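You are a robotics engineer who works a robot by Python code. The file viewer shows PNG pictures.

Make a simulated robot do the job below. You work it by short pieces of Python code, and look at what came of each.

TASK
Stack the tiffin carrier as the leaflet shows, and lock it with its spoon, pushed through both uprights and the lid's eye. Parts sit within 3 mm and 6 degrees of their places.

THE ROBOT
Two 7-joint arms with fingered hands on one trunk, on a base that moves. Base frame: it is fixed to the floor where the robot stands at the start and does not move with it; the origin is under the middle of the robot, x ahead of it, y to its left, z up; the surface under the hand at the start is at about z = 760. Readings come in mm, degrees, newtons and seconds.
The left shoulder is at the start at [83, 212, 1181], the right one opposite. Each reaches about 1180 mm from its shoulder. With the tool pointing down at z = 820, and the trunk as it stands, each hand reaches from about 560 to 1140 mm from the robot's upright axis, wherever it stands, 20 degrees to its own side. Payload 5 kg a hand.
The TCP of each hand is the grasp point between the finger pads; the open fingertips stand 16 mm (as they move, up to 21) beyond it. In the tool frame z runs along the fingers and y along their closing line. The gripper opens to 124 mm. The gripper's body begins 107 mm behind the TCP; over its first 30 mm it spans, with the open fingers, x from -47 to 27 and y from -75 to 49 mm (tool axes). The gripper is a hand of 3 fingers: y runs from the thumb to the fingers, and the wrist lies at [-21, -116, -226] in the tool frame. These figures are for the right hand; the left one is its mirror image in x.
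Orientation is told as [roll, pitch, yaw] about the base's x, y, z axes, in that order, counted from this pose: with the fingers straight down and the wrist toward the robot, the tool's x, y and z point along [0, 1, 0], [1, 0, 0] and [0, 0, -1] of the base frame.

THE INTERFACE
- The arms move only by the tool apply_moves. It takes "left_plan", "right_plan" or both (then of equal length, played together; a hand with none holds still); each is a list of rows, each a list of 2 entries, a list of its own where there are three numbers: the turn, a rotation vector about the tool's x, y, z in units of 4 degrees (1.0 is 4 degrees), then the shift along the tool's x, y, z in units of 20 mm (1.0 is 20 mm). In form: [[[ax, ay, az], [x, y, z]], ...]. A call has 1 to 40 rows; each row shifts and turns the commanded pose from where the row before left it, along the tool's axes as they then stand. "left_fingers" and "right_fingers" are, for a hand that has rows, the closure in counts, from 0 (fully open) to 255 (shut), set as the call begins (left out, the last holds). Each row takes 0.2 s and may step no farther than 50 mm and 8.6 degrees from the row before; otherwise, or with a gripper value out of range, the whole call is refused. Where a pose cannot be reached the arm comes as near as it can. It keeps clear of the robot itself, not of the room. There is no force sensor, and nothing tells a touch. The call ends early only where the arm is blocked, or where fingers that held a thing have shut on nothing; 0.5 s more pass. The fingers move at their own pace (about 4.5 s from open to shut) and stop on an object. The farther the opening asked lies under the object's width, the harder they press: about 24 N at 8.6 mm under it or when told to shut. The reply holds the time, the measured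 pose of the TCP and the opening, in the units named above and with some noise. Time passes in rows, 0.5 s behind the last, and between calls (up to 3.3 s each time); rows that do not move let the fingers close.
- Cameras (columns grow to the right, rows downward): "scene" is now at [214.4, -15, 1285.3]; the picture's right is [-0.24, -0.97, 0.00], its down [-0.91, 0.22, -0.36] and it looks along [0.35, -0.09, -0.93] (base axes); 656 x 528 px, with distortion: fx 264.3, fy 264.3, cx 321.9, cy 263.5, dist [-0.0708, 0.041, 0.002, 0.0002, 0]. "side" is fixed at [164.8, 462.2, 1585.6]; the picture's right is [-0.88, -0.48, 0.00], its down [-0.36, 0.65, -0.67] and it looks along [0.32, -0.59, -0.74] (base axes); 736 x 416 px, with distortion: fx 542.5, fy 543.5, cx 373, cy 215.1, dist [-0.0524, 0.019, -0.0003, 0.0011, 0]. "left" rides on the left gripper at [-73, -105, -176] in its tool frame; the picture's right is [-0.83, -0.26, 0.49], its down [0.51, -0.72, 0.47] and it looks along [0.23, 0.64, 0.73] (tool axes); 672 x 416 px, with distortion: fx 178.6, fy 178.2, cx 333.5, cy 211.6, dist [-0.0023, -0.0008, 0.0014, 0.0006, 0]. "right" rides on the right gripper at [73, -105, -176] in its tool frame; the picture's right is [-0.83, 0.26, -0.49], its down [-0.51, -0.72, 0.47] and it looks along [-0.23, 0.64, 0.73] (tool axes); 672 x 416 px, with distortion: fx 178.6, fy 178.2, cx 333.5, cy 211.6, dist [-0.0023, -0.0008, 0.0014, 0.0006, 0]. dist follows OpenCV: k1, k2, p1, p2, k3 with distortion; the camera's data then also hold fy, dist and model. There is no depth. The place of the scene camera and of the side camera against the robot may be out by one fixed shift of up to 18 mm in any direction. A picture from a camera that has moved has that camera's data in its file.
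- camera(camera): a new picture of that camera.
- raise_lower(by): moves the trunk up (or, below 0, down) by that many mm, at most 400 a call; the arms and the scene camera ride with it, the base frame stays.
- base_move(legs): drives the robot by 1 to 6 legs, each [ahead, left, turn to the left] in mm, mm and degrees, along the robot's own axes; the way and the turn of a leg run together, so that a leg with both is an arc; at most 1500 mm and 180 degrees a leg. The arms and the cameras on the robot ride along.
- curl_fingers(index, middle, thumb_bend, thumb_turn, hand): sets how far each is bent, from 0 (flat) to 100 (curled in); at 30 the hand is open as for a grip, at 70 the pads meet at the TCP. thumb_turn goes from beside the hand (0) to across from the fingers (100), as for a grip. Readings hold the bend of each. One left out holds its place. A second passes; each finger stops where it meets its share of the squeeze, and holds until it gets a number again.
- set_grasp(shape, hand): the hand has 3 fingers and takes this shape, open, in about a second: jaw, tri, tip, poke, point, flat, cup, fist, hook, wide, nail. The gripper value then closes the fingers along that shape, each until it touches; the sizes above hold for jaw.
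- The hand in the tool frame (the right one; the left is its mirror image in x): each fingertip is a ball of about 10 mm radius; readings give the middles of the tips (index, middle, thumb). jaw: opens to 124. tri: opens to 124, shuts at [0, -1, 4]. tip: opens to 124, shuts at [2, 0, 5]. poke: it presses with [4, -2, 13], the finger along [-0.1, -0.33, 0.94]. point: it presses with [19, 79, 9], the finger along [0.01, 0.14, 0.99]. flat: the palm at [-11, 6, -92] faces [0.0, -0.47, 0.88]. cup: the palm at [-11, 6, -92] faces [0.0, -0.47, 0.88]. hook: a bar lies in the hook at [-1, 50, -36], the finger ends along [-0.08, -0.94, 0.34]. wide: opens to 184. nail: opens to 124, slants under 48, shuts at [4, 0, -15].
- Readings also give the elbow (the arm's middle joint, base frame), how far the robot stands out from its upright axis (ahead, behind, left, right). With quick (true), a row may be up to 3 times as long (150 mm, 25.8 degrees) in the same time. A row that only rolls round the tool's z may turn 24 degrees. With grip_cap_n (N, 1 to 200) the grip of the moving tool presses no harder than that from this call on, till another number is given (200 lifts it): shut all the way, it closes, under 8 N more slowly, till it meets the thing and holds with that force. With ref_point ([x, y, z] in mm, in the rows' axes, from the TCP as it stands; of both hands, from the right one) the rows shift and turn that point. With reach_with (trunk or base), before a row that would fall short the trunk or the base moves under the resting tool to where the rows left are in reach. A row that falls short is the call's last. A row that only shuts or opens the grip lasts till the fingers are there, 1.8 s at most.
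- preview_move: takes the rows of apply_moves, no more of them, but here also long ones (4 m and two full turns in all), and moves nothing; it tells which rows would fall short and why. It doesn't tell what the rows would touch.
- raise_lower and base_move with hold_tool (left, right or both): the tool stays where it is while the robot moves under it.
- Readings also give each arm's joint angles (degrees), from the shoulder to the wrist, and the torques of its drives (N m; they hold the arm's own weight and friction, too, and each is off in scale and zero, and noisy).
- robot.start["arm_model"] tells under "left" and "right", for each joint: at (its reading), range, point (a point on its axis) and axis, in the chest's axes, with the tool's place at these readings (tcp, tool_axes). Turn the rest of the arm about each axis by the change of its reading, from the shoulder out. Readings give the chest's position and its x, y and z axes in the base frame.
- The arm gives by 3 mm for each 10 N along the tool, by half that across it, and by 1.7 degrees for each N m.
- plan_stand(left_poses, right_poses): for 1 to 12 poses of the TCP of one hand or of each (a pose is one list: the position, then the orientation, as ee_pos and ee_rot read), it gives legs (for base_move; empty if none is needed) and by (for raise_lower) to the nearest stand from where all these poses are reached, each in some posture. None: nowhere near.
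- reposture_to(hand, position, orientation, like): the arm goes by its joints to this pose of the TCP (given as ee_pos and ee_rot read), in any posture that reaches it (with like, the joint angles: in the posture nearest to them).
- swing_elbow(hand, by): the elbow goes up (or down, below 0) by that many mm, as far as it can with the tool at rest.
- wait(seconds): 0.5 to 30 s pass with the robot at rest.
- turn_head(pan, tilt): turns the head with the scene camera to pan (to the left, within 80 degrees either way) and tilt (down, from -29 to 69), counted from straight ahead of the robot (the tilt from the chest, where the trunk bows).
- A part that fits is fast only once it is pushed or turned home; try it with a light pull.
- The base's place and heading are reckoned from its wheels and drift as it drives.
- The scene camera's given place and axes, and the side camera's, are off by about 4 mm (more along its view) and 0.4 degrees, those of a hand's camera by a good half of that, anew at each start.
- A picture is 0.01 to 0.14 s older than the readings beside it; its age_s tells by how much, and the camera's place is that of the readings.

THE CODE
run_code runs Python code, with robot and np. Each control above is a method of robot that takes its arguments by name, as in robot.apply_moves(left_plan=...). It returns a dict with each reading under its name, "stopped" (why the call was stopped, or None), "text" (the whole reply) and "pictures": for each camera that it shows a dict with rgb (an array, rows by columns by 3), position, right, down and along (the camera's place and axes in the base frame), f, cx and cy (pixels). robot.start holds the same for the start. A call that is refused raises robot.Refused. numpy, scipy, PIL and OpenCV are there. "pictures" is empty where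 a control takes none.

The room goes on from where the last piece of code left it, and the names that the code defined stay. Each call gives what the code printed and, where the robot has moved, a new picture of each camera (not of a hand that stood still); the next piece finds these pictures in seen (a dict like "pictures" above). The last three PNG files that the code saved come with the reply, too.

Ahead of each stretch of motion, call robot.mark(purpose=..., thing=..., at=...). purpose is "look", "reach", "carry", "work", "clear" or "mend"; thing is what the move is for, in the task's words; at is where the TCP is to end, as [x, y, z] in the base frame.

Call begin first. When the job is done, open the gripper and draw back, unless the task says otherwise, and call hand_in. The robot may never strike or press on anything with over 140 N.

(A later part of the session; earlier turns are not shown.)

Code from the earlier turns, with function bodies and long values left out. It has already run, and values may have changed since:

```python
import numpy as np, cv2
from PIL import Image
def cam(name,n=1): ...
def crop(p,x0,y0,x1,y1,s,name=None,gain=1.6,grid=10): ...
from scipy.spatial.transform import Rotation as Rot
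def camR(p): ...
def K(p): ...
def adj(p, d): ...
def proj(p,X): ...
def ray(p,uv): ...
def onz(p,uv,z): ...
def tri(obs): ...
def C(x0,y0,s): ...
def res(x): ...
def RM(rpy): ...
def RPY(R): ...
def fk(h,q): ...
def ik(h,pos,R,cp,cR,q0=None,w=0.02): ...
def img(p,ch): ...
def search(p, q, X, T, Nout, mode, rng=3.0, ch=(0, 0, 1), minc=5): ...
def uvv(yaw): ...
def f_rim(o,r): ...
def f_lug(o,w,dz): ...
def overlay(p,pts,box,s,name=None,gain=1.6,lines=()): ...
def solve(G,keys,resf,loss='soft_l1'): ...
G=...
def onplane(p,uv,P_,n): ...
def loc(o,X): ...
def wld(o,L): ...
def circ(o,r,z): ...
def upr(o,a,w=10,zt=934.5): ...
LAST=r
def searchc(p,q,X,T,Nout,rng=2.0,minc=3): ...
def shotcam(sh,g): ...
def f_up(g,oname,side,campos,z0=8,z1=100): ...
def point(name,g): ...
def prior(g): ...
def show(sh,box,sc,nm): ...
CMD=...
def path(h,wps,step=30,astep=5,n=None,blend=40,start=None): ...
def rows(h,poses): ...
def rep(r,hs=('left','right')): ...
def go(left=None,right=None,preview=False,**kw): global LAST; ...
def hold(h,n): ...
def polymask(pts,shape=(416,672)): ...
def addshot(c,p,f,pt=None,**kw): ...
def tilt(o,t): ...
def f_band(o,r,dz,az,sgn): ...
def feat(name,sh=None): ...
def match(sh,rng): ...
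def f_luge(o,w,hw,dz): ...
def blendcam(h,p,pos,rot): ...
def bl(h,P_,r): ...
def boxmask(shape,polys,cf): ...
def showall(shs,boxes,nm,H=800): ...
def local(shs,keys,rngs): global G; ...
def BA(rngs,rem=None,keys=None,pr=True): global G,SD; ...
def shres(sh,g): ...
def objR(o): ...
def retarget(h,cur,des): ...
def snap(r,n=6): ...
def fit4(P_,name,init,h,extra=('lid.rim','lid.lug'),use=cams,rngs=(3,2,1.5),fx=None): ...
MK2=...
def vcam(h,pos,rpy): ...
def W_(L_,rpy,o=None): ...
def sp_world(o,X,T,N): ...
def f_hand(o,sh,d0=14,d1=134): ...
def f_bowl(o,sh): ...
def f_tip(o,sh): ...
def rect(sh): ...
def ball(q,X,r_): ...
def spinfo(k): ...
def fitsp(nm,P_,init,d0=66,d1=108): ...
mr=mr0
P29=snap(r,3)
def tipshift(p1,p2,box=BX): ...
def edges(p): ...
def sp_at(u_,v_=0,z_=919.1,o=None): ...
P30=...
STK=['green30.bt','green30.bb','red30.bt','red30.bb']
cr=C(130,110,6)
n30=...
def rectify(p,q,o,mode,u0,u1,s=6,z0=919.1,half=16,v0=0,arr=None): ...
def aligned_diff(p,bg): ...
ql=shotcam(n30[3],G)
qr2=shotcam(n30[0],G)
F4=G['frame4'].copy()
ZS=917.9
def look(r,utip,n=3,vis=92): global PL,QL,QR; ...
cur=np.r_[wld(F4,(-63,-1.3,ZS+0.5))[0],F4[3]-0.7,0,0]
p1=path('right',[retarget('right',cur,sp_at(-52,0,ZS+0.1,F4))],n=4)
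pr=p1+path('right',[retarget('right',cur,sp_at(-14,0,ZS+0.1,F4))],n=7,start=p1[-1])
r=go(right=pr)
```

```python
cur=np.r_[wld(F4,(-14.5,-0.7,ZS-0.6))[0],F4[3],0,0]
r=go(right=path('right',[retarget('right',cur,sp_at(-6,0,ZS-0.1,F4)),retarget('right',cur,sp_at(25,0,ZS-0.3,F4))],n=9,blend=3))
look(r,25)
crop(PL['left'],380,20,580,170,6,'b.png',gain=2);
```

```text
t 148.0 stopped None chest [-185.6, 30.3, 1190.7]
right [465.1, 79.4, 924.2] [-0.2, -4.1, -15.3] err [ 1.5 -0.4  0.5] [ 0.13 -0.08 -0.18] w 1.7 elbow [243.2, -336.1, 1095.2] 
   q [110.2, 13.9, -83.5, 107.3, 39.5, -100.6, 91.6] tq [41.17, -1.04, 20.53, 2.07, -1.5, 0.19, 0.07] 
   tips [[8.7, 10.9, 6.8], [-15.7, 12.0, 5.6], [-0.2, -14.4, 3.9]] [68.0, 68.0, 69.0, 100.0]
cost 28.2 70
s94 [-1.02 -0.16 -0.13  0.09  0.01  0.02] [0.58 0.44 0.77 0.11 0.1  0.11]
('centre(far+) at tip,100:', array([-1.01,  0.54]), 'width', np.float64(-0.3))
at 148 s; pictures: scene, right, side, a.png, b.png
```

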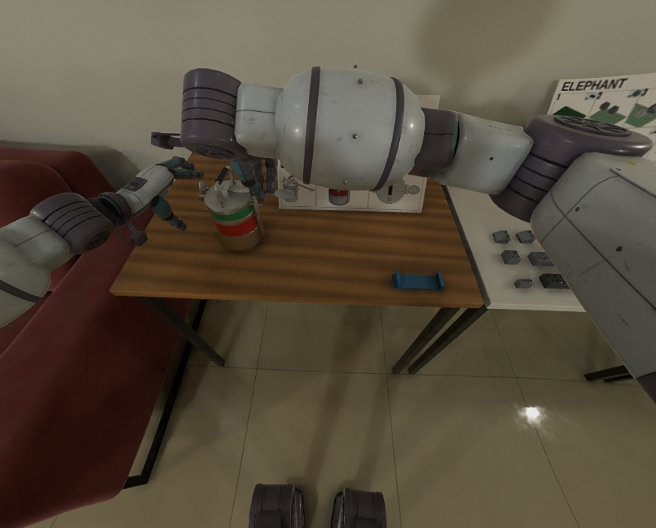

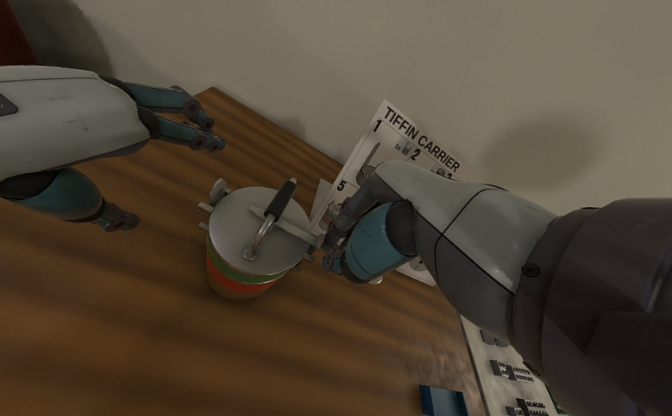

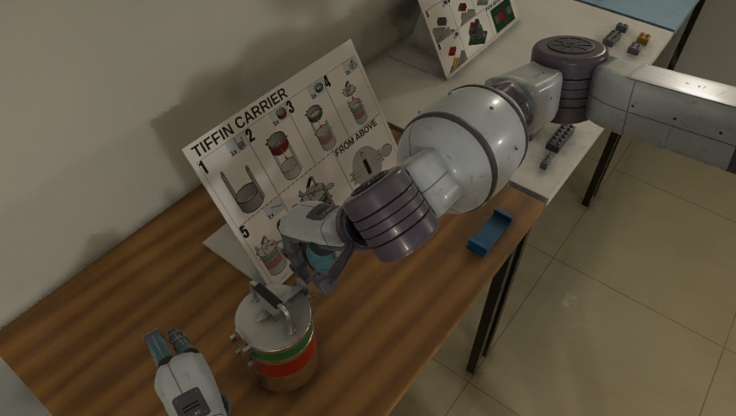

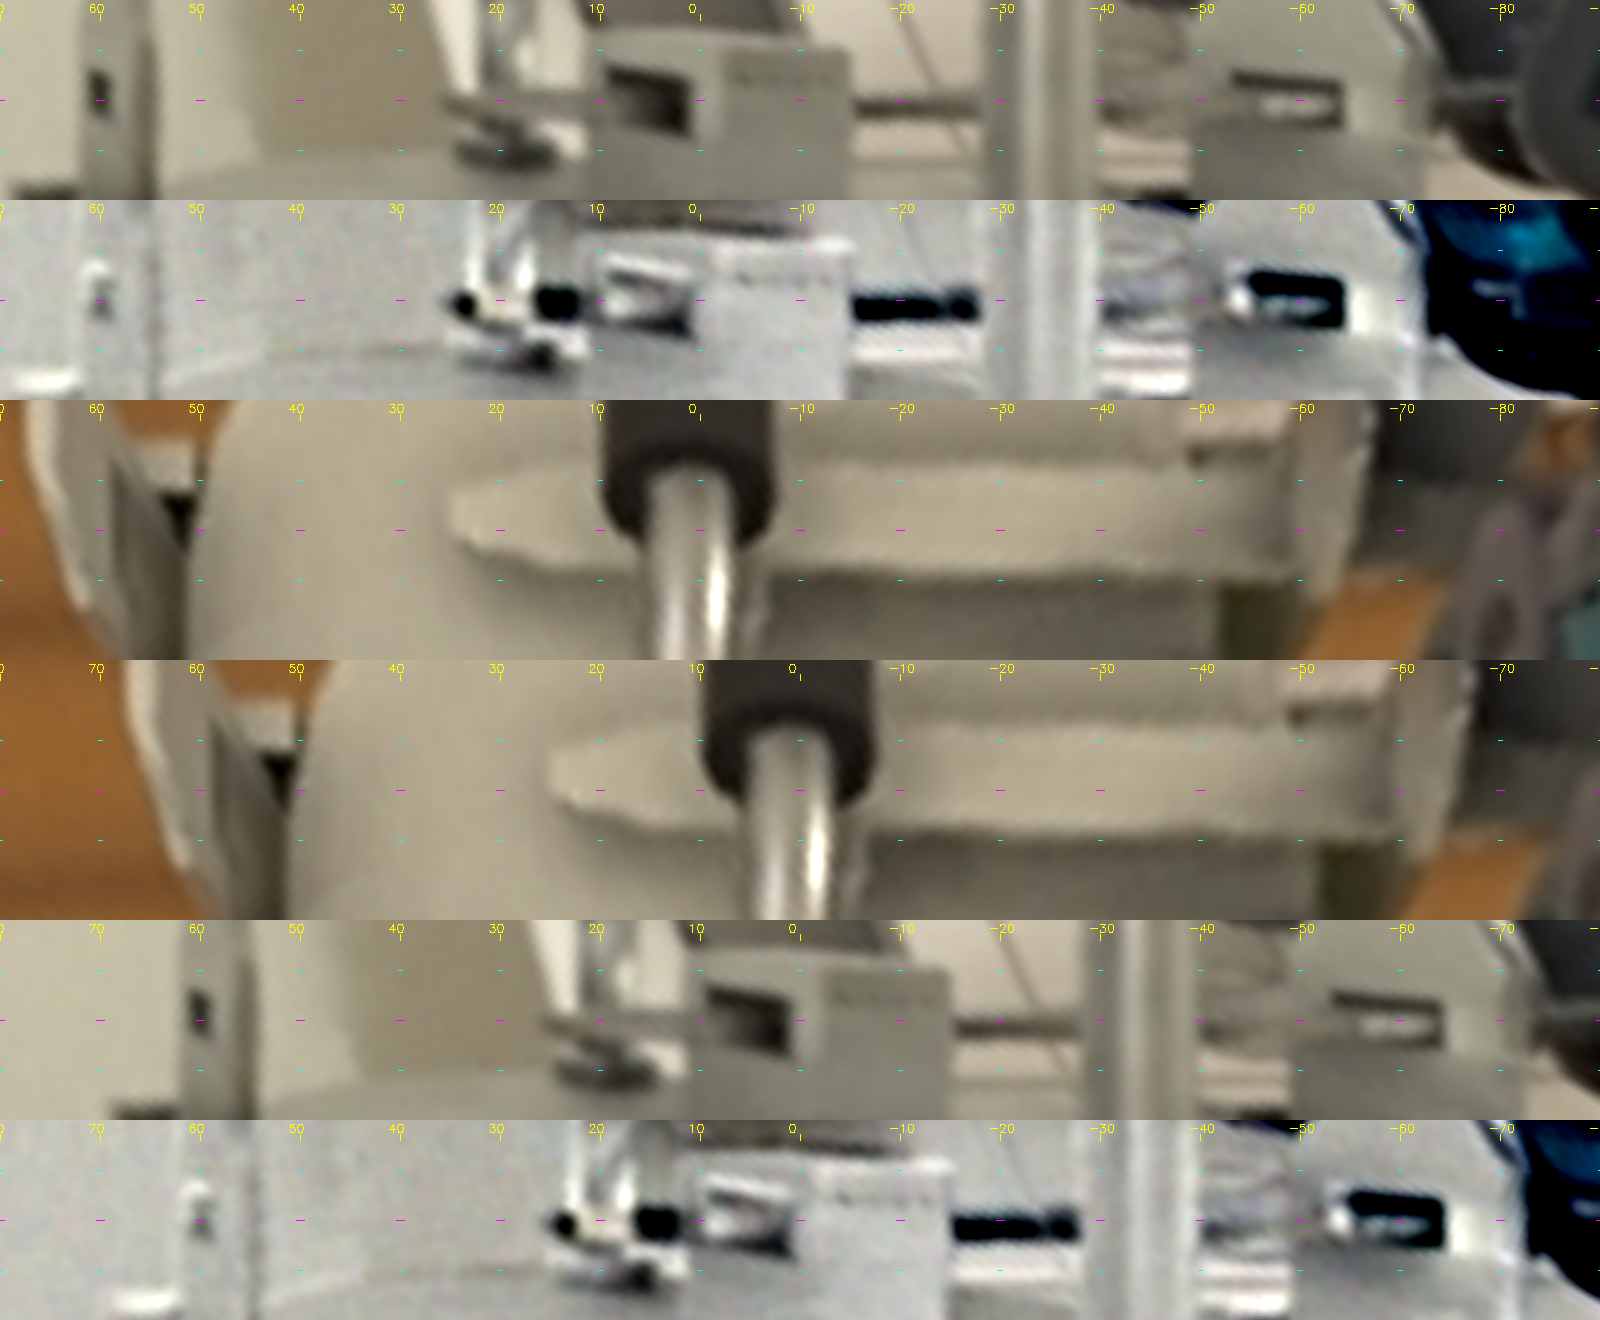

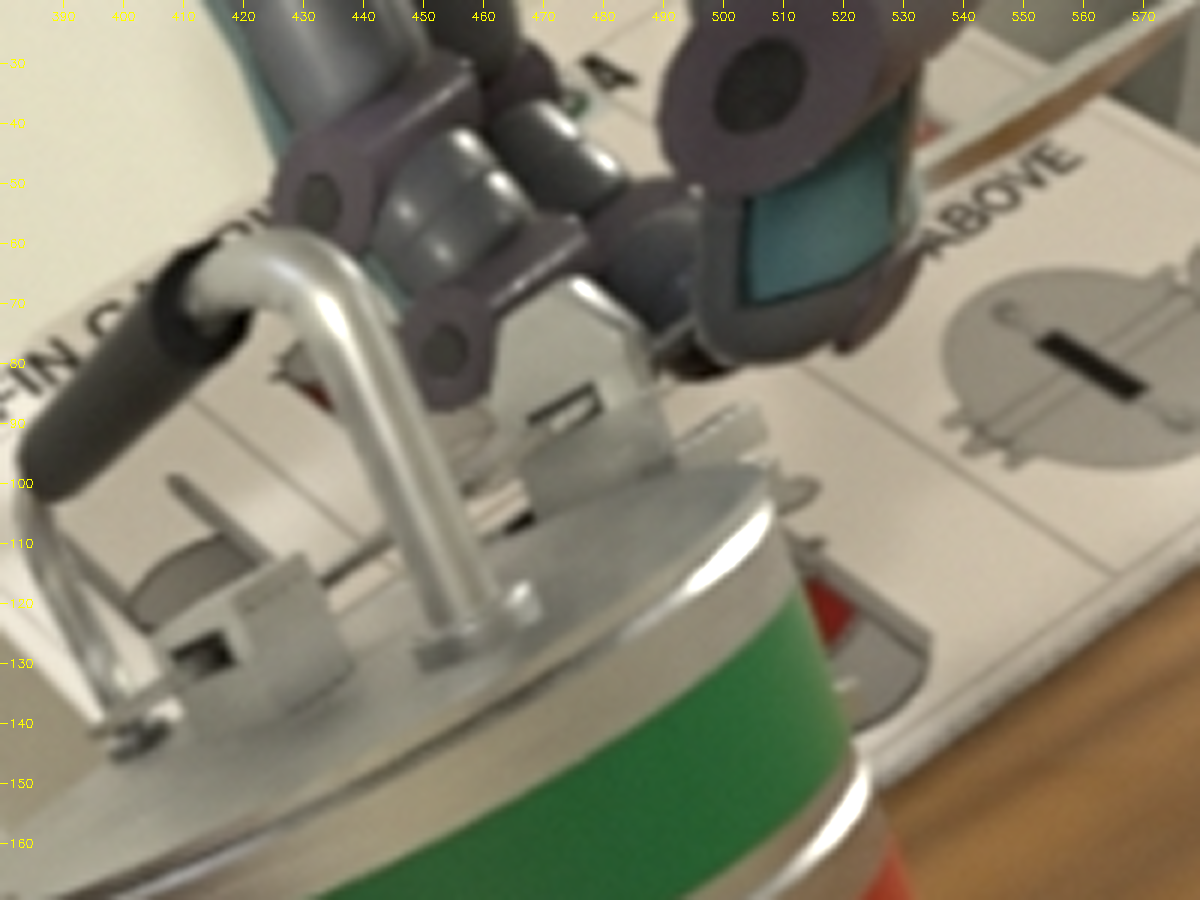

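```python
R31=r;P31=PL
U4,V4=uvv(F4[3]);c=CMD['right']
tgt=c[0]-50*U4+[0,0,-3.6]+0.8*V4
robot.mark(purpose="reach",thing="spoon",at=[float(a) for a in tgt])
r=go(right=hold('right',1),right_fingers=158)
Rt=Rot.from_rotvec(np.radians(-1.0*V4)).as_matrix()@RM([0,-1.7,-13.7])
r=go(right=path('right',[list(tgt)+list(RPY(Rt))],n=7))
mr=MK2|polymask([[312,265],[345,265],[345,295],[312,295]])
def look2(r,u0=-170,n=3):
    global PL,QL,QR
    P_=snap(r,n);PL=P_
    a=addshot('right',P_['right'],list(STK),mask=mr);G[a['k']]=G[n30[0]['k']].copy()
    local([a],[],[3,1.5]);QR=shotcam(a,G);QL=ql;u1=u0+160
    rows_=[rectify(P_['left'],QL,F4,'side',u0,u1,10,z0=ZS,half=18),rectify(P_['right'],QR,F4,'top',u0,u1,10,z0=ZS,half=26),rectify(P_['left'],QL,F4,'side',-80,80,10,z0=ZS,half=10),rectify(P_['right'],QR,F4,'top',-80,80,10,z0=ZS,half=13)]
    Image.fromarray(np.vstack([x[:,:1600] for x in rows_])).save('a.png')
    crop(PL['left'],340,20,580,200,5,'b.png',gain=2)
    print('tips',(loc(F4,np.array(r['right_fingertips'])@RM(r['right_ee_rot']).T+r['right_ee_pos'])-[0,0,ZS]).round(1).tolist())
look2(r)
print('before',(loc(F4,np.array([[8.7,11,5.2],[-15.7,12,5.2],[0,-14.2,3.8]])@RM(R31['right_ee_rot']).T+R31['right_ee_pos'])-[0,0,ZS]).round(1).tolist())
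```

```text
t 150.2 stopped None chest [-185.6, 30.3, 1190.7]
right [465.3, 79.6, 924.1] [-0.2, -4.1, -15.3] err [ 1.7 -0.2  0.4] [ 0.13 -0.08 -0.18] w 44.8 elbow [243.2, -336.1, 1095.2] 
   q [110.2, 13.9, -83.5, 107.3, 39.5, -100.6, 91.6] tq [41.32, -0.91, 21.13, 2.39, -1.34, 0.15, -0.08] 
   tips [[8.8, 33.2, 5.8], [-16.0, 33.3, 4.7], [-0.5, -33.9, 4.4]] [55.0, 55.0, 57.0, 100.0]
t 152.0 stopped None chest [-185.6, 30.3, 1190.5]
right [452.2, 32.8, 920.2] [0.8, -1.8, -13.9] err [1.2 1.4 0.1] [-0.22 -0.05 -0.18] w 44.8 elbow [220.9, -388.1, 1086.3] 
   q [109.2, 20.7, -82.1, 112.0, 41.5, -97.9, 89.3] tq [40.2, 0.72, 20.15, 2.64, -1.45, 0.3, -0.1] 
   tips [[8.8, 33.2, 5.8], [-16.0, 33.3, 4.7], [-0.5, -33.9, 4.4]] [55.0, 55.0, 57.0, 100.0]
cost 29.1 73
s96 [-0.01 -0.15 -0.55  0.09  0.06  0.01] [0.61 0.4  0.75 0.11 0.1  0.11]
tips [[-123.2, -32.5, -2.3], [-148.0, -32.5, -1.6], [-132.2, 34.6, -3.2]]
before [[-75.2, -12.2, 1.9], [-99.7, -12.5, 2.0], [-83.2, 13.3, 1.5]]
at 152 s; pictures: scene, right, side, a.png, b.png
```

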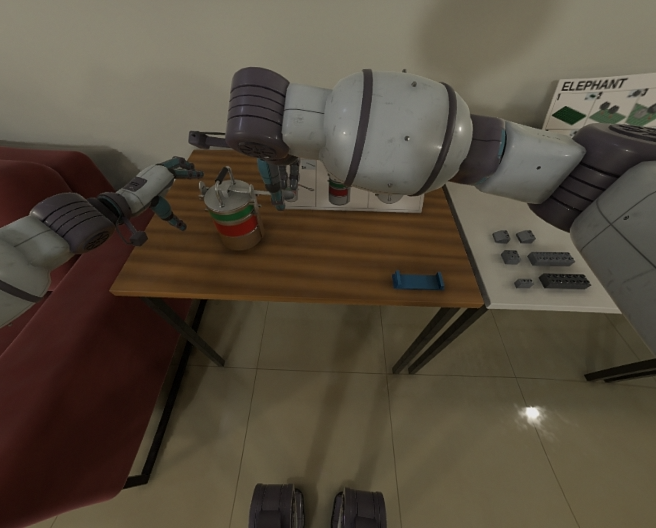

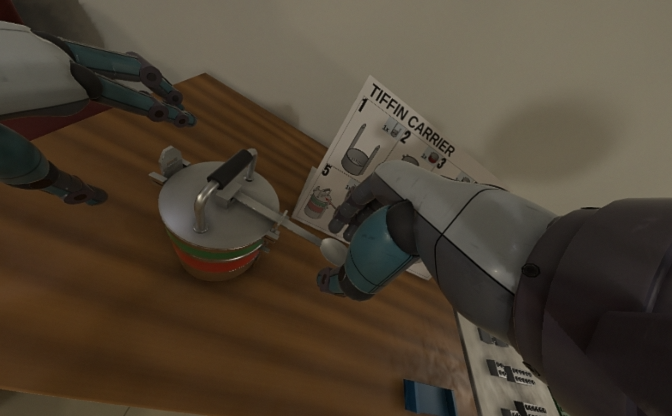

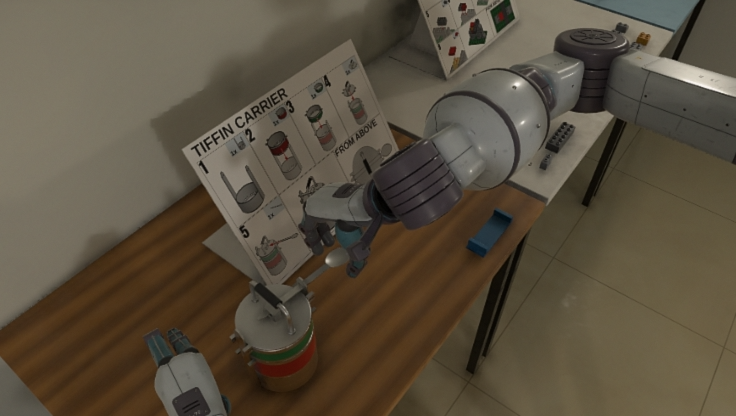

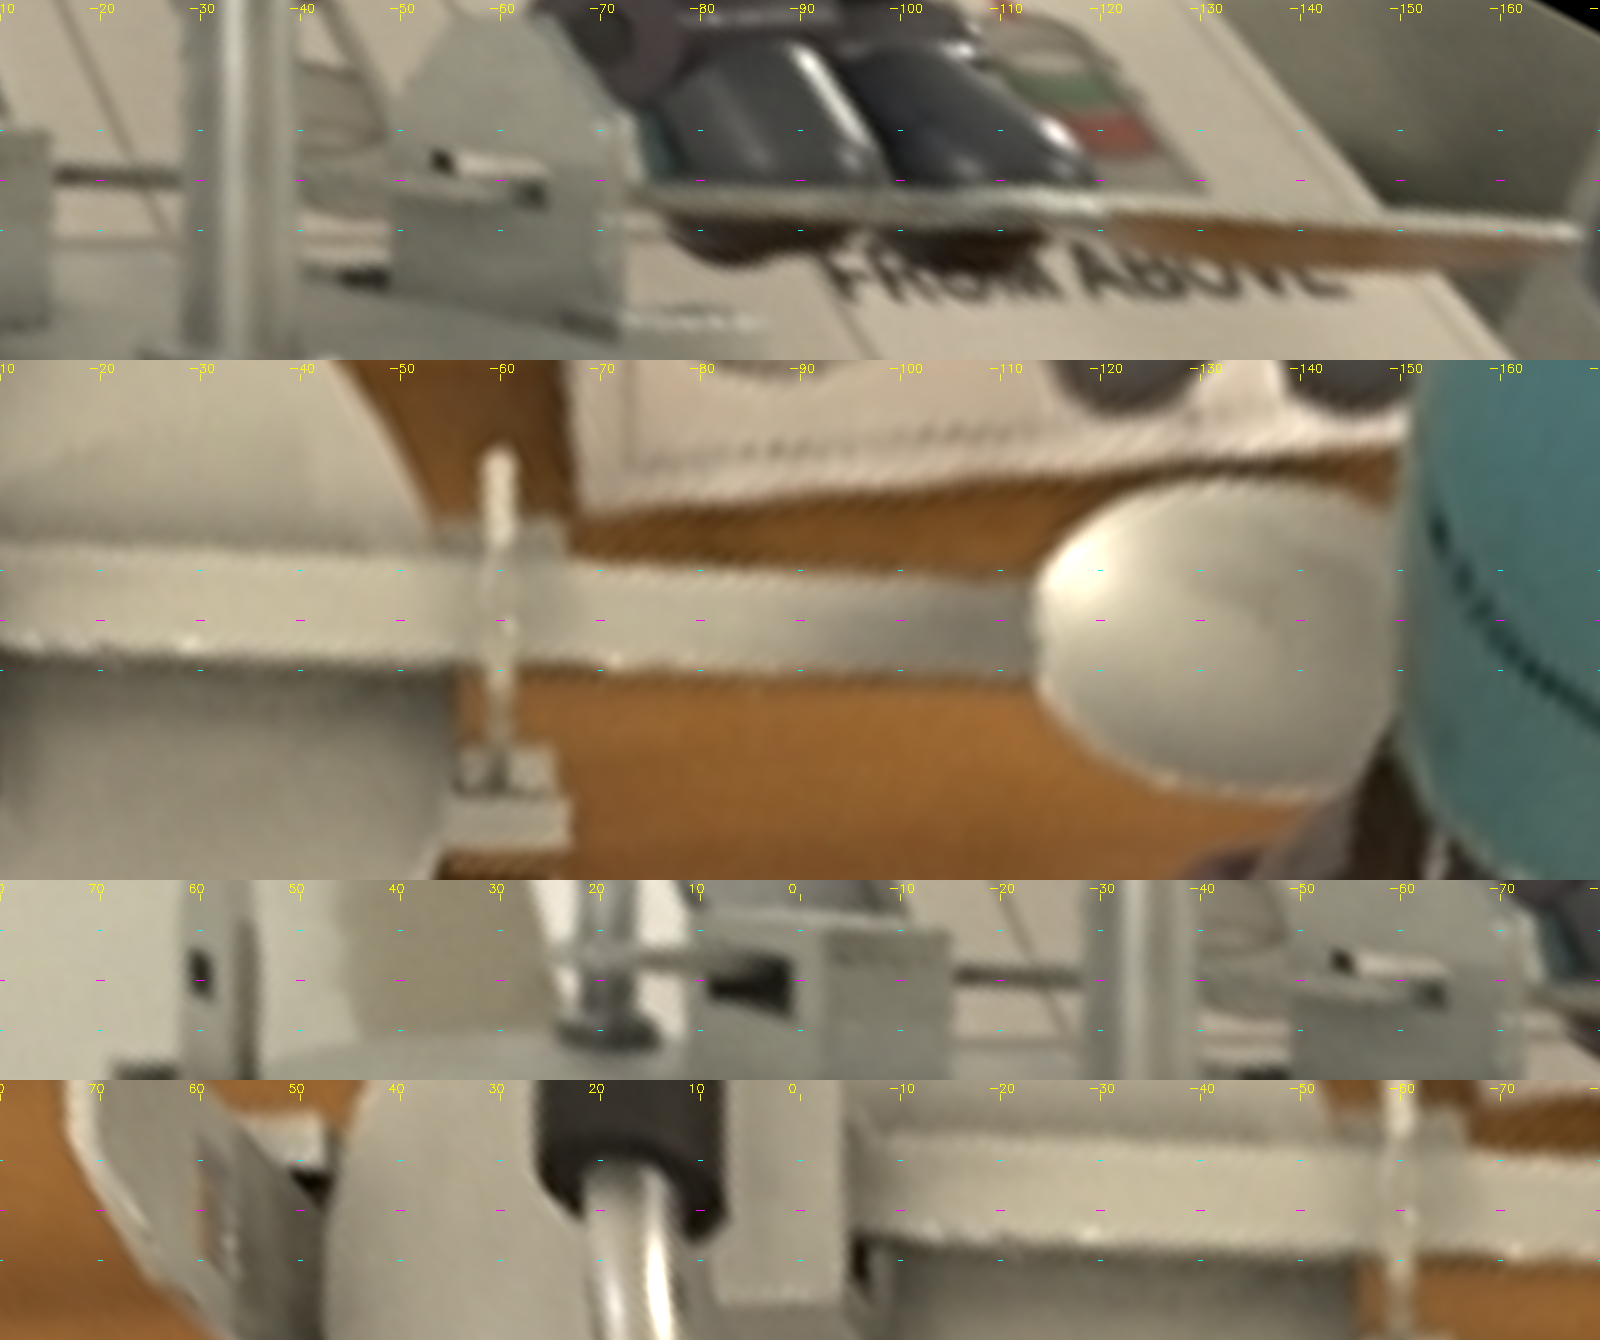

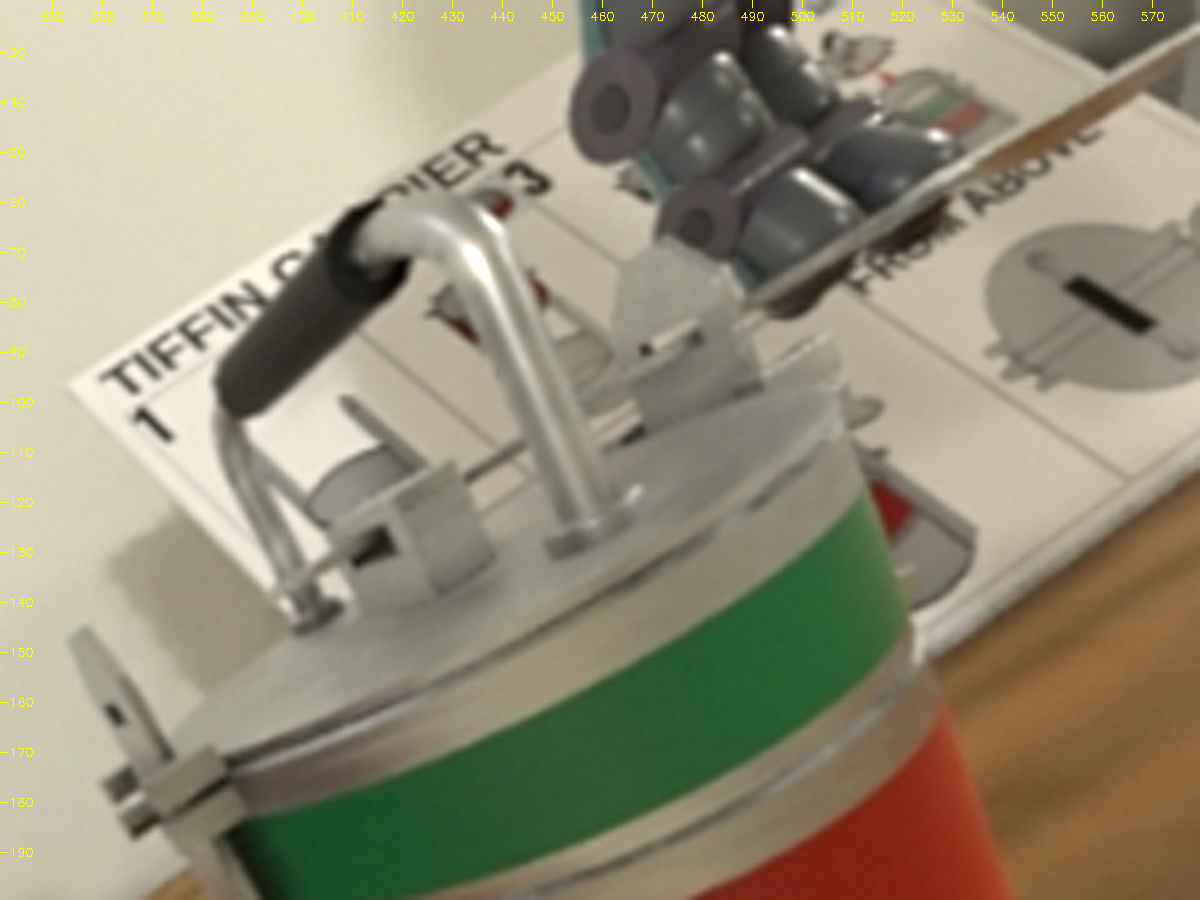

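```python
c=CMD['right'];t=(c[0]-4.5*U4+[0,0,-1.6]+0.3*V4,c[1])
r=go(right=[t]*10,right_fingers=255,grip_cap_n=9)
mr=polymask([[324,236],[345,195],[375,155],[671,195],[671,415],[520,415],[415,265],[362,295],[340,287],[316,280],[316,255]])
look2(r)
```

```text
t 156.7 stopped None chest [-185.4, 30.3, 1190.5]
right [450.2, 27.5, 916.3] [0.8, -1.8, -13.9] err [ 0.5  0.4 -2.2] [-0.22 -0.05 -0.18] w 21.6 elbow [216.8, -393.8, 1087.7] 
   q [109.0, 21.3, -82.1, 112.5, 41.4, -97.8, 89.2] tq [41.13, -0.89, 21.1, 2.4, -1.46, 0.2, -0.05] 
   tips [[9.4, 17.2, 3.9], [-16.8, 14.2, 4.5], [0.4, -23.2, 3.4]] [65.0, 67.0, 62.0, 100.0]
cost 30.6 70
s97 [ 0.81 -1.58 -1.19  0.09  0.07  0.02] [0.68 0.42 0.89 0.11 0.11 0.11]
tips [[-128.2, -15.8, -4.8], [-154.3, -12.7, -5.9], [-137.0, 24.6, -5.7]]
at 157 s; pictures: scene, right, side, a.png, b.png
```

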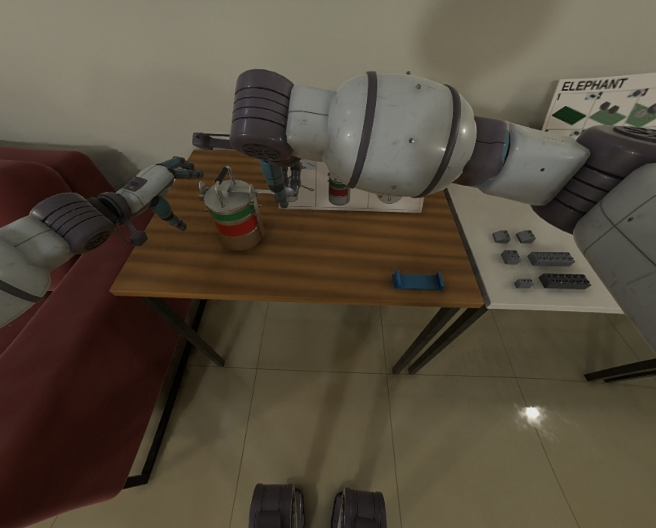

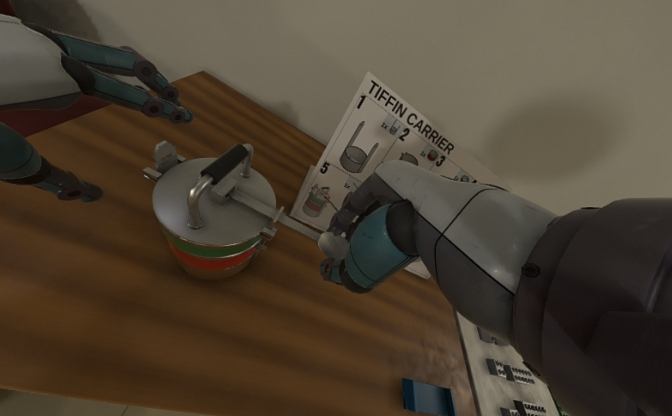

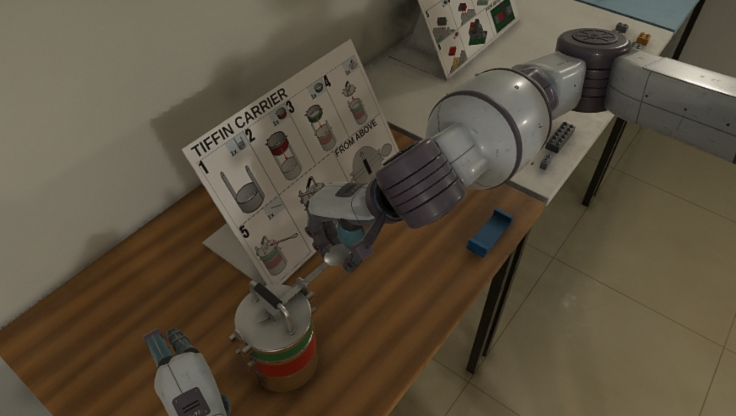

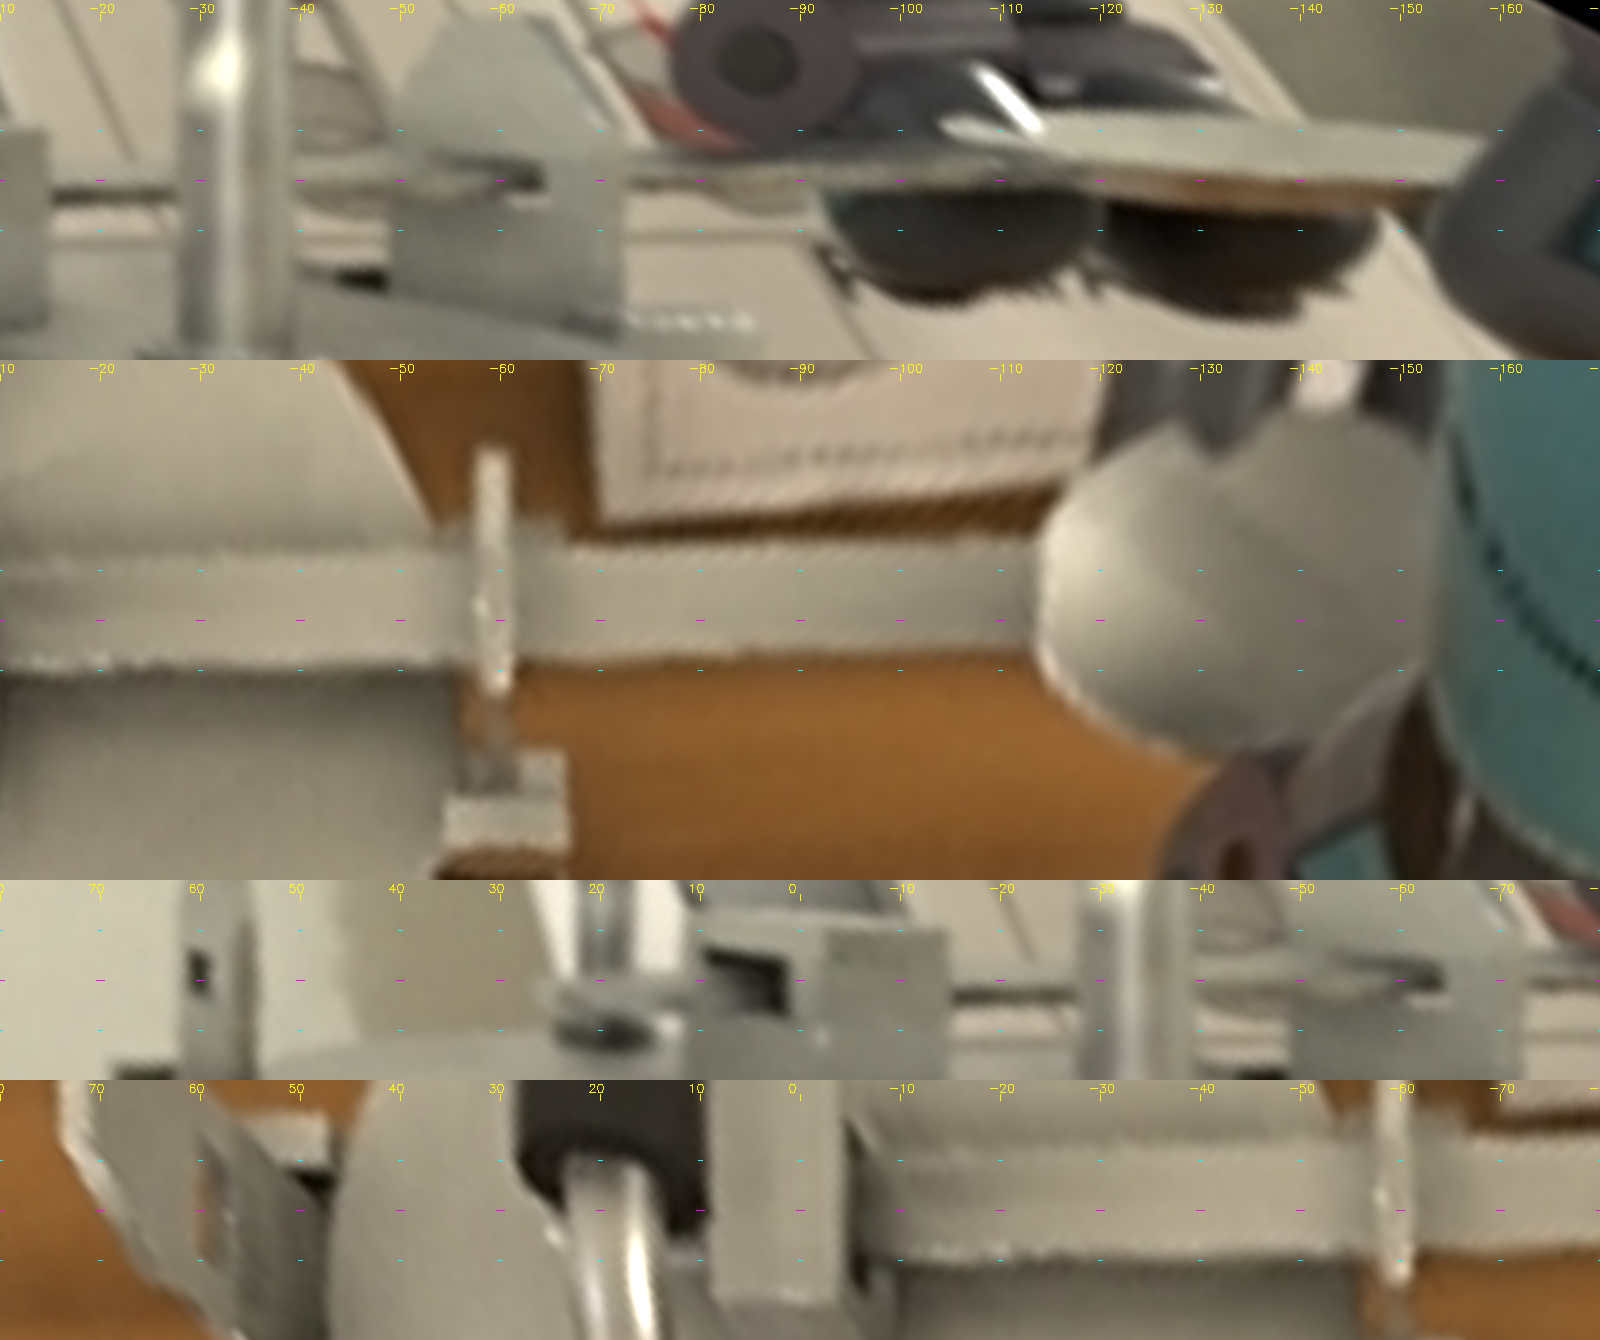

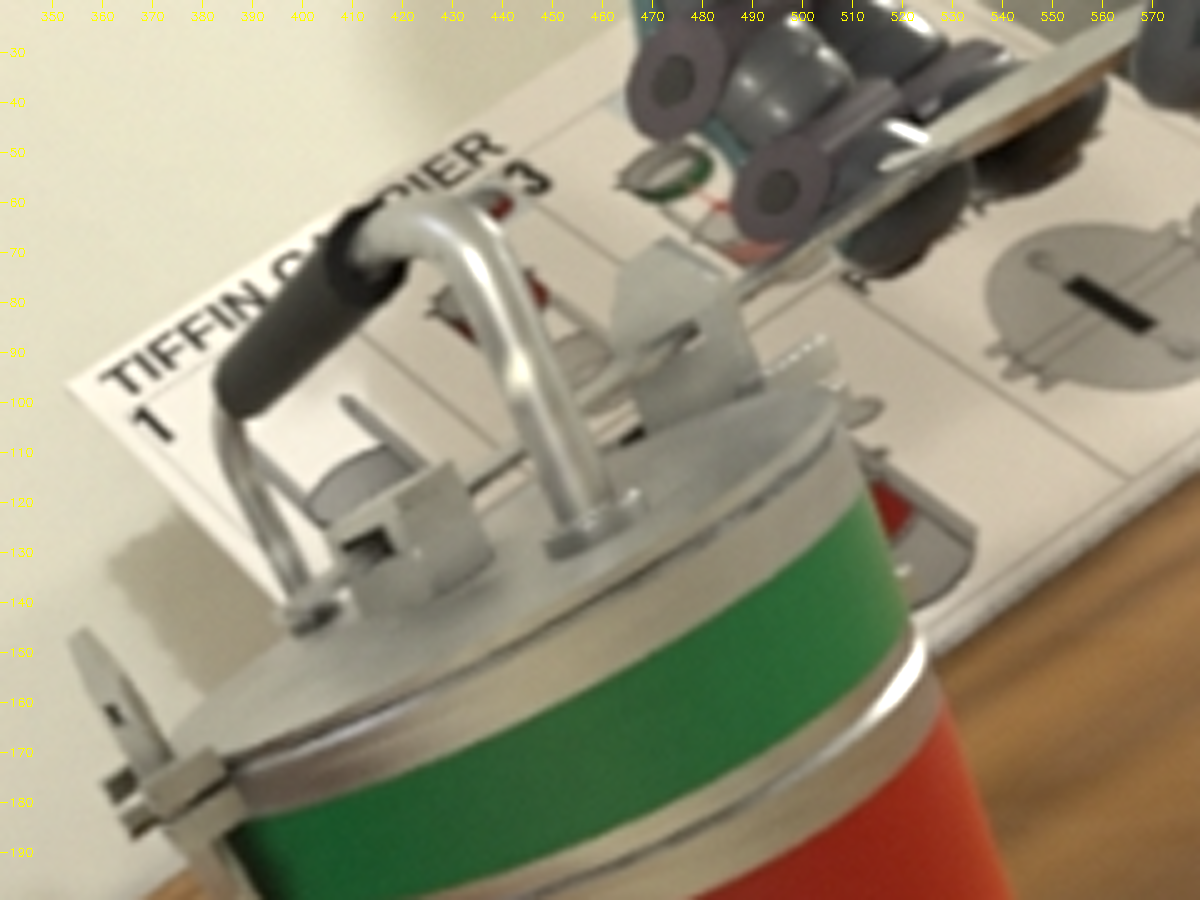

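```python
robot.mark(purpose="mend",thing="spoon",at=[451,29,919])
c=CMD['right'];t=(c[0]+2*U4+[0,0,1.3],c[1])
r=go(right=hold('right',3)+[t]*2,right_fingers=172)
look2(r)
```

```text
t 159.5 stopped None chest [-185.5, 30.5, 1190.5]
right [450.5, 30.2, 919.8] [0.8, -1.8, -13.9] err [ 0.4  1.2 -0. ] [-0.22 -0.05 -0.18] w 38.9 elbow [217.2, -391.9, 1091.7] 
   q [109.1, 21.0, -82.0, 112.3, 41.6, -98.0, 89.2] tq [40.95, 0.0, 20.43, 2.45, -1.34, 0.16, -0.06] 
   tips [[9.4, 28.9, 4.8], [-15.8, 29.3, 5.0], [0.1, -31.0, 3.0]] [57.0, 57.0, 58.0, 100.0]
cost 38.8 72
s98 [ 0.39 -0.57 -0.7   0.11  0.1   0.01] [0.65 0.42 0.81 0.12 0.11 0.11]
tips [[-125.5, -27.2, -1.9], [-150.7, -27.5, -2.4], [-134.6, 32.8, -2.1]]
at 160 s; pictures: scene, right, side, a.png, b.png
```

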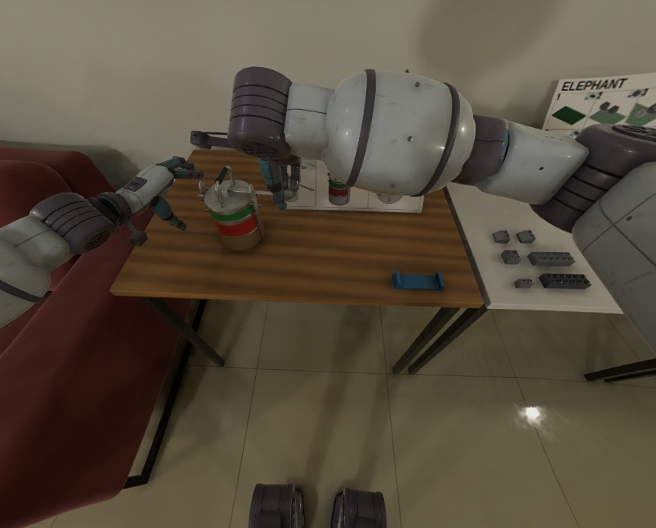

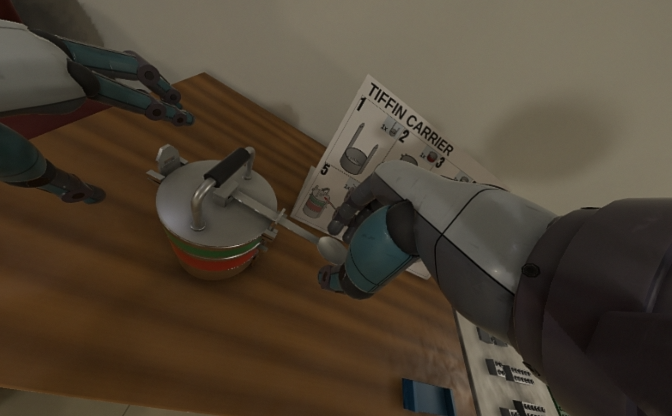

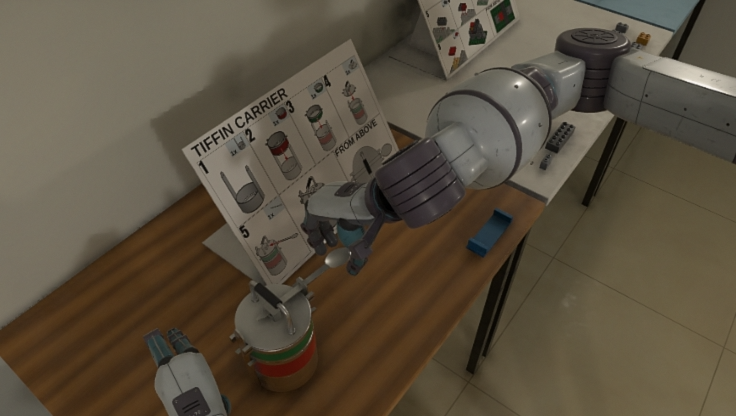

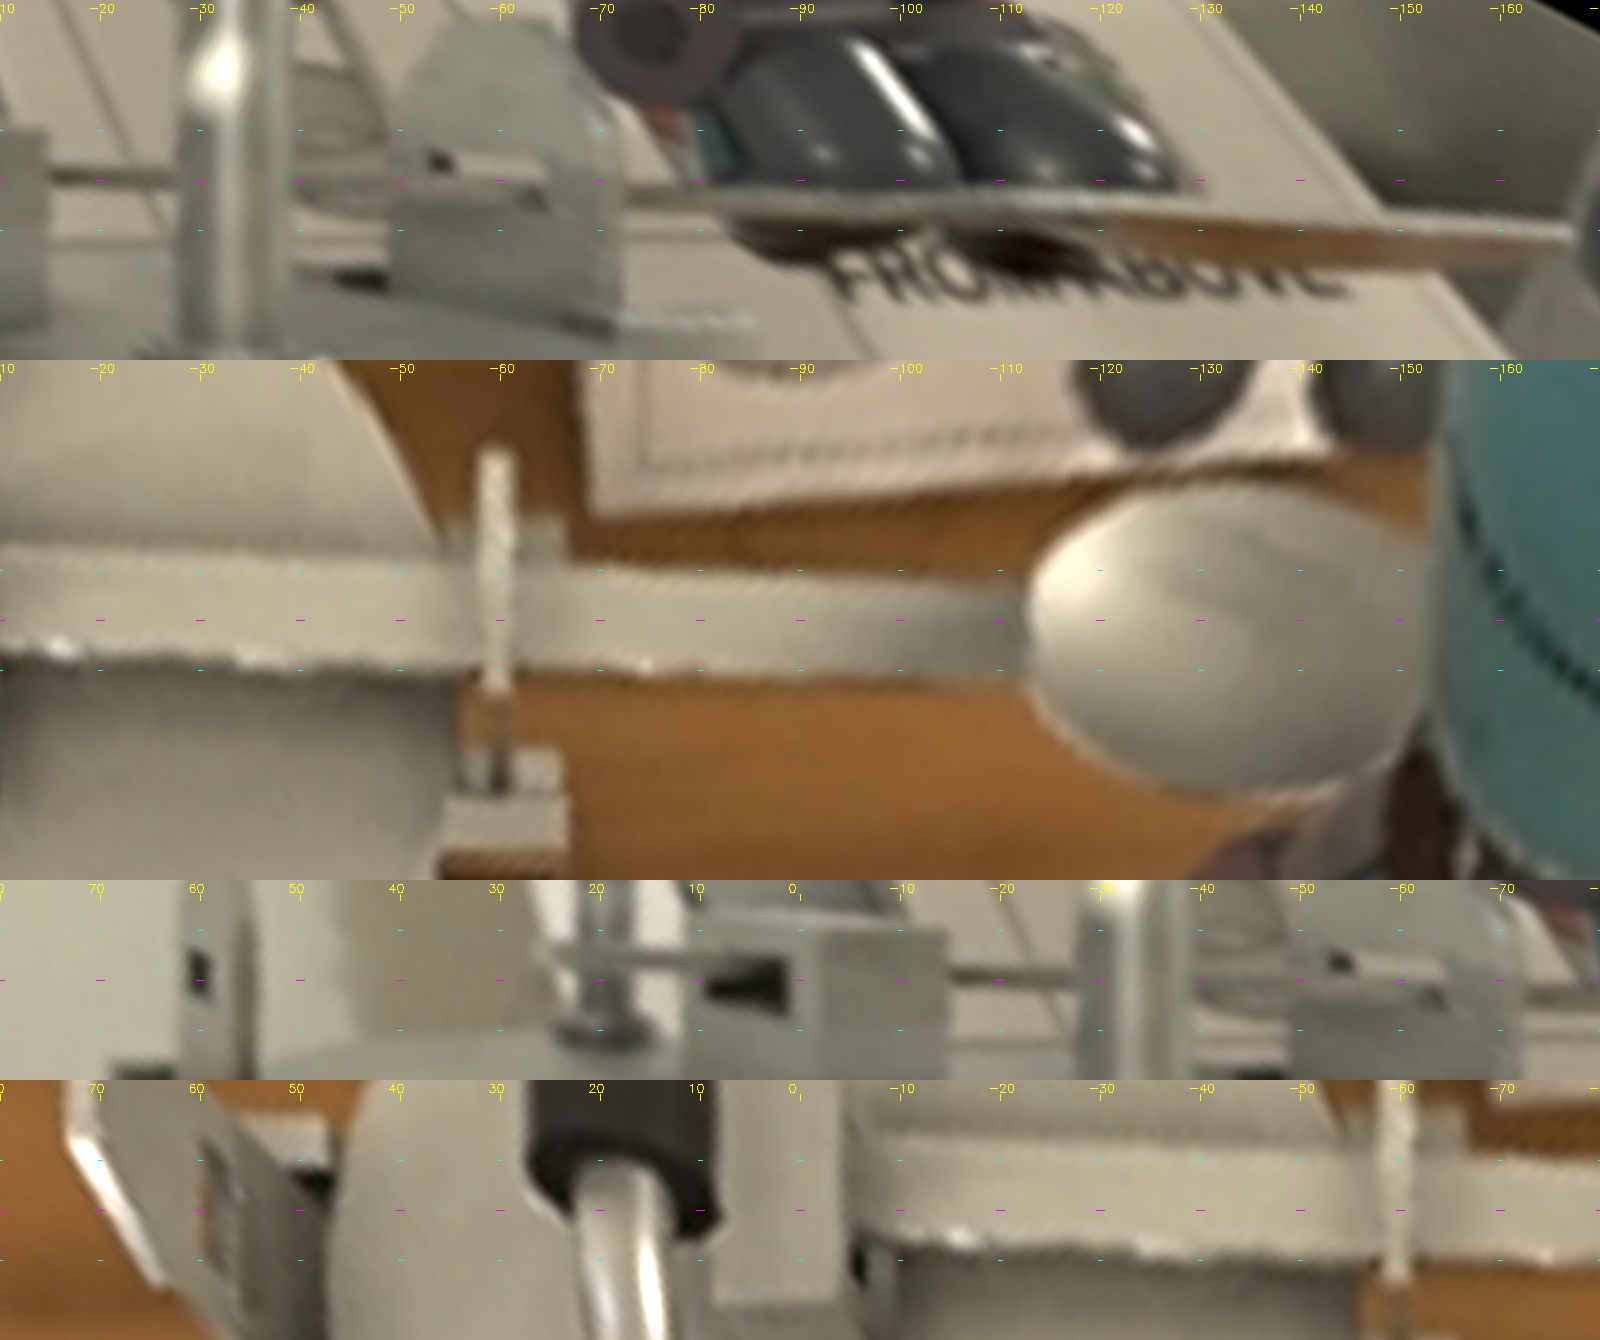

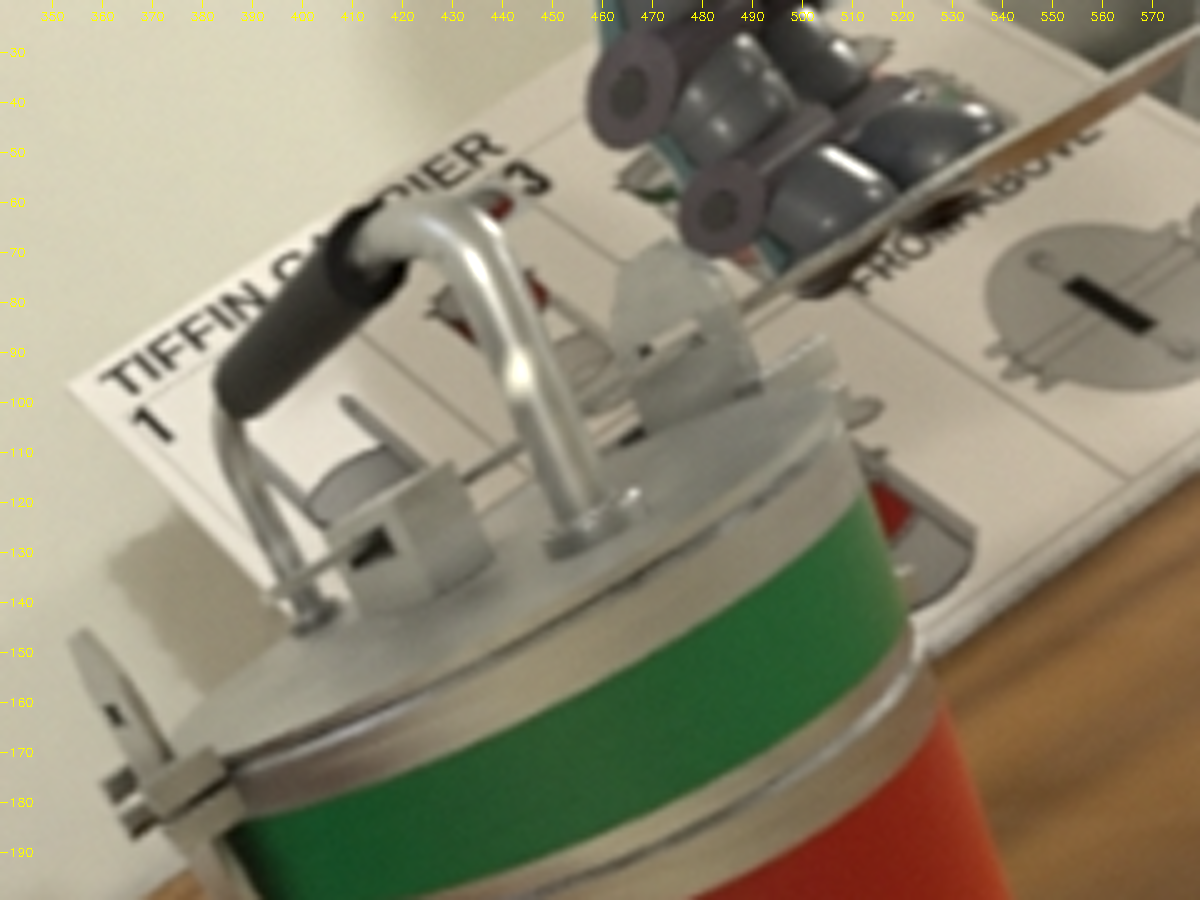

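```python
import inspect
look2(LAST)
Image.fromarray(PL['right']['rgb'].astype(np.uint8)).resize((1344,832),Image.LANCZOS).save('c.png')
```

```text
cost 34.2 72
s99 [ 0.35 -0.59 -0.74  0.11  0.09  0.01] [0.65 0.42 0.81 0.11 0.11 0.11]
tips [[-125.5, -27.2, -1.9], [-150.7, -27.5, -2.4], [-134.6, 32.8, -2.1]]
at 162 s; pictures: a.png, b.png, c.png
```

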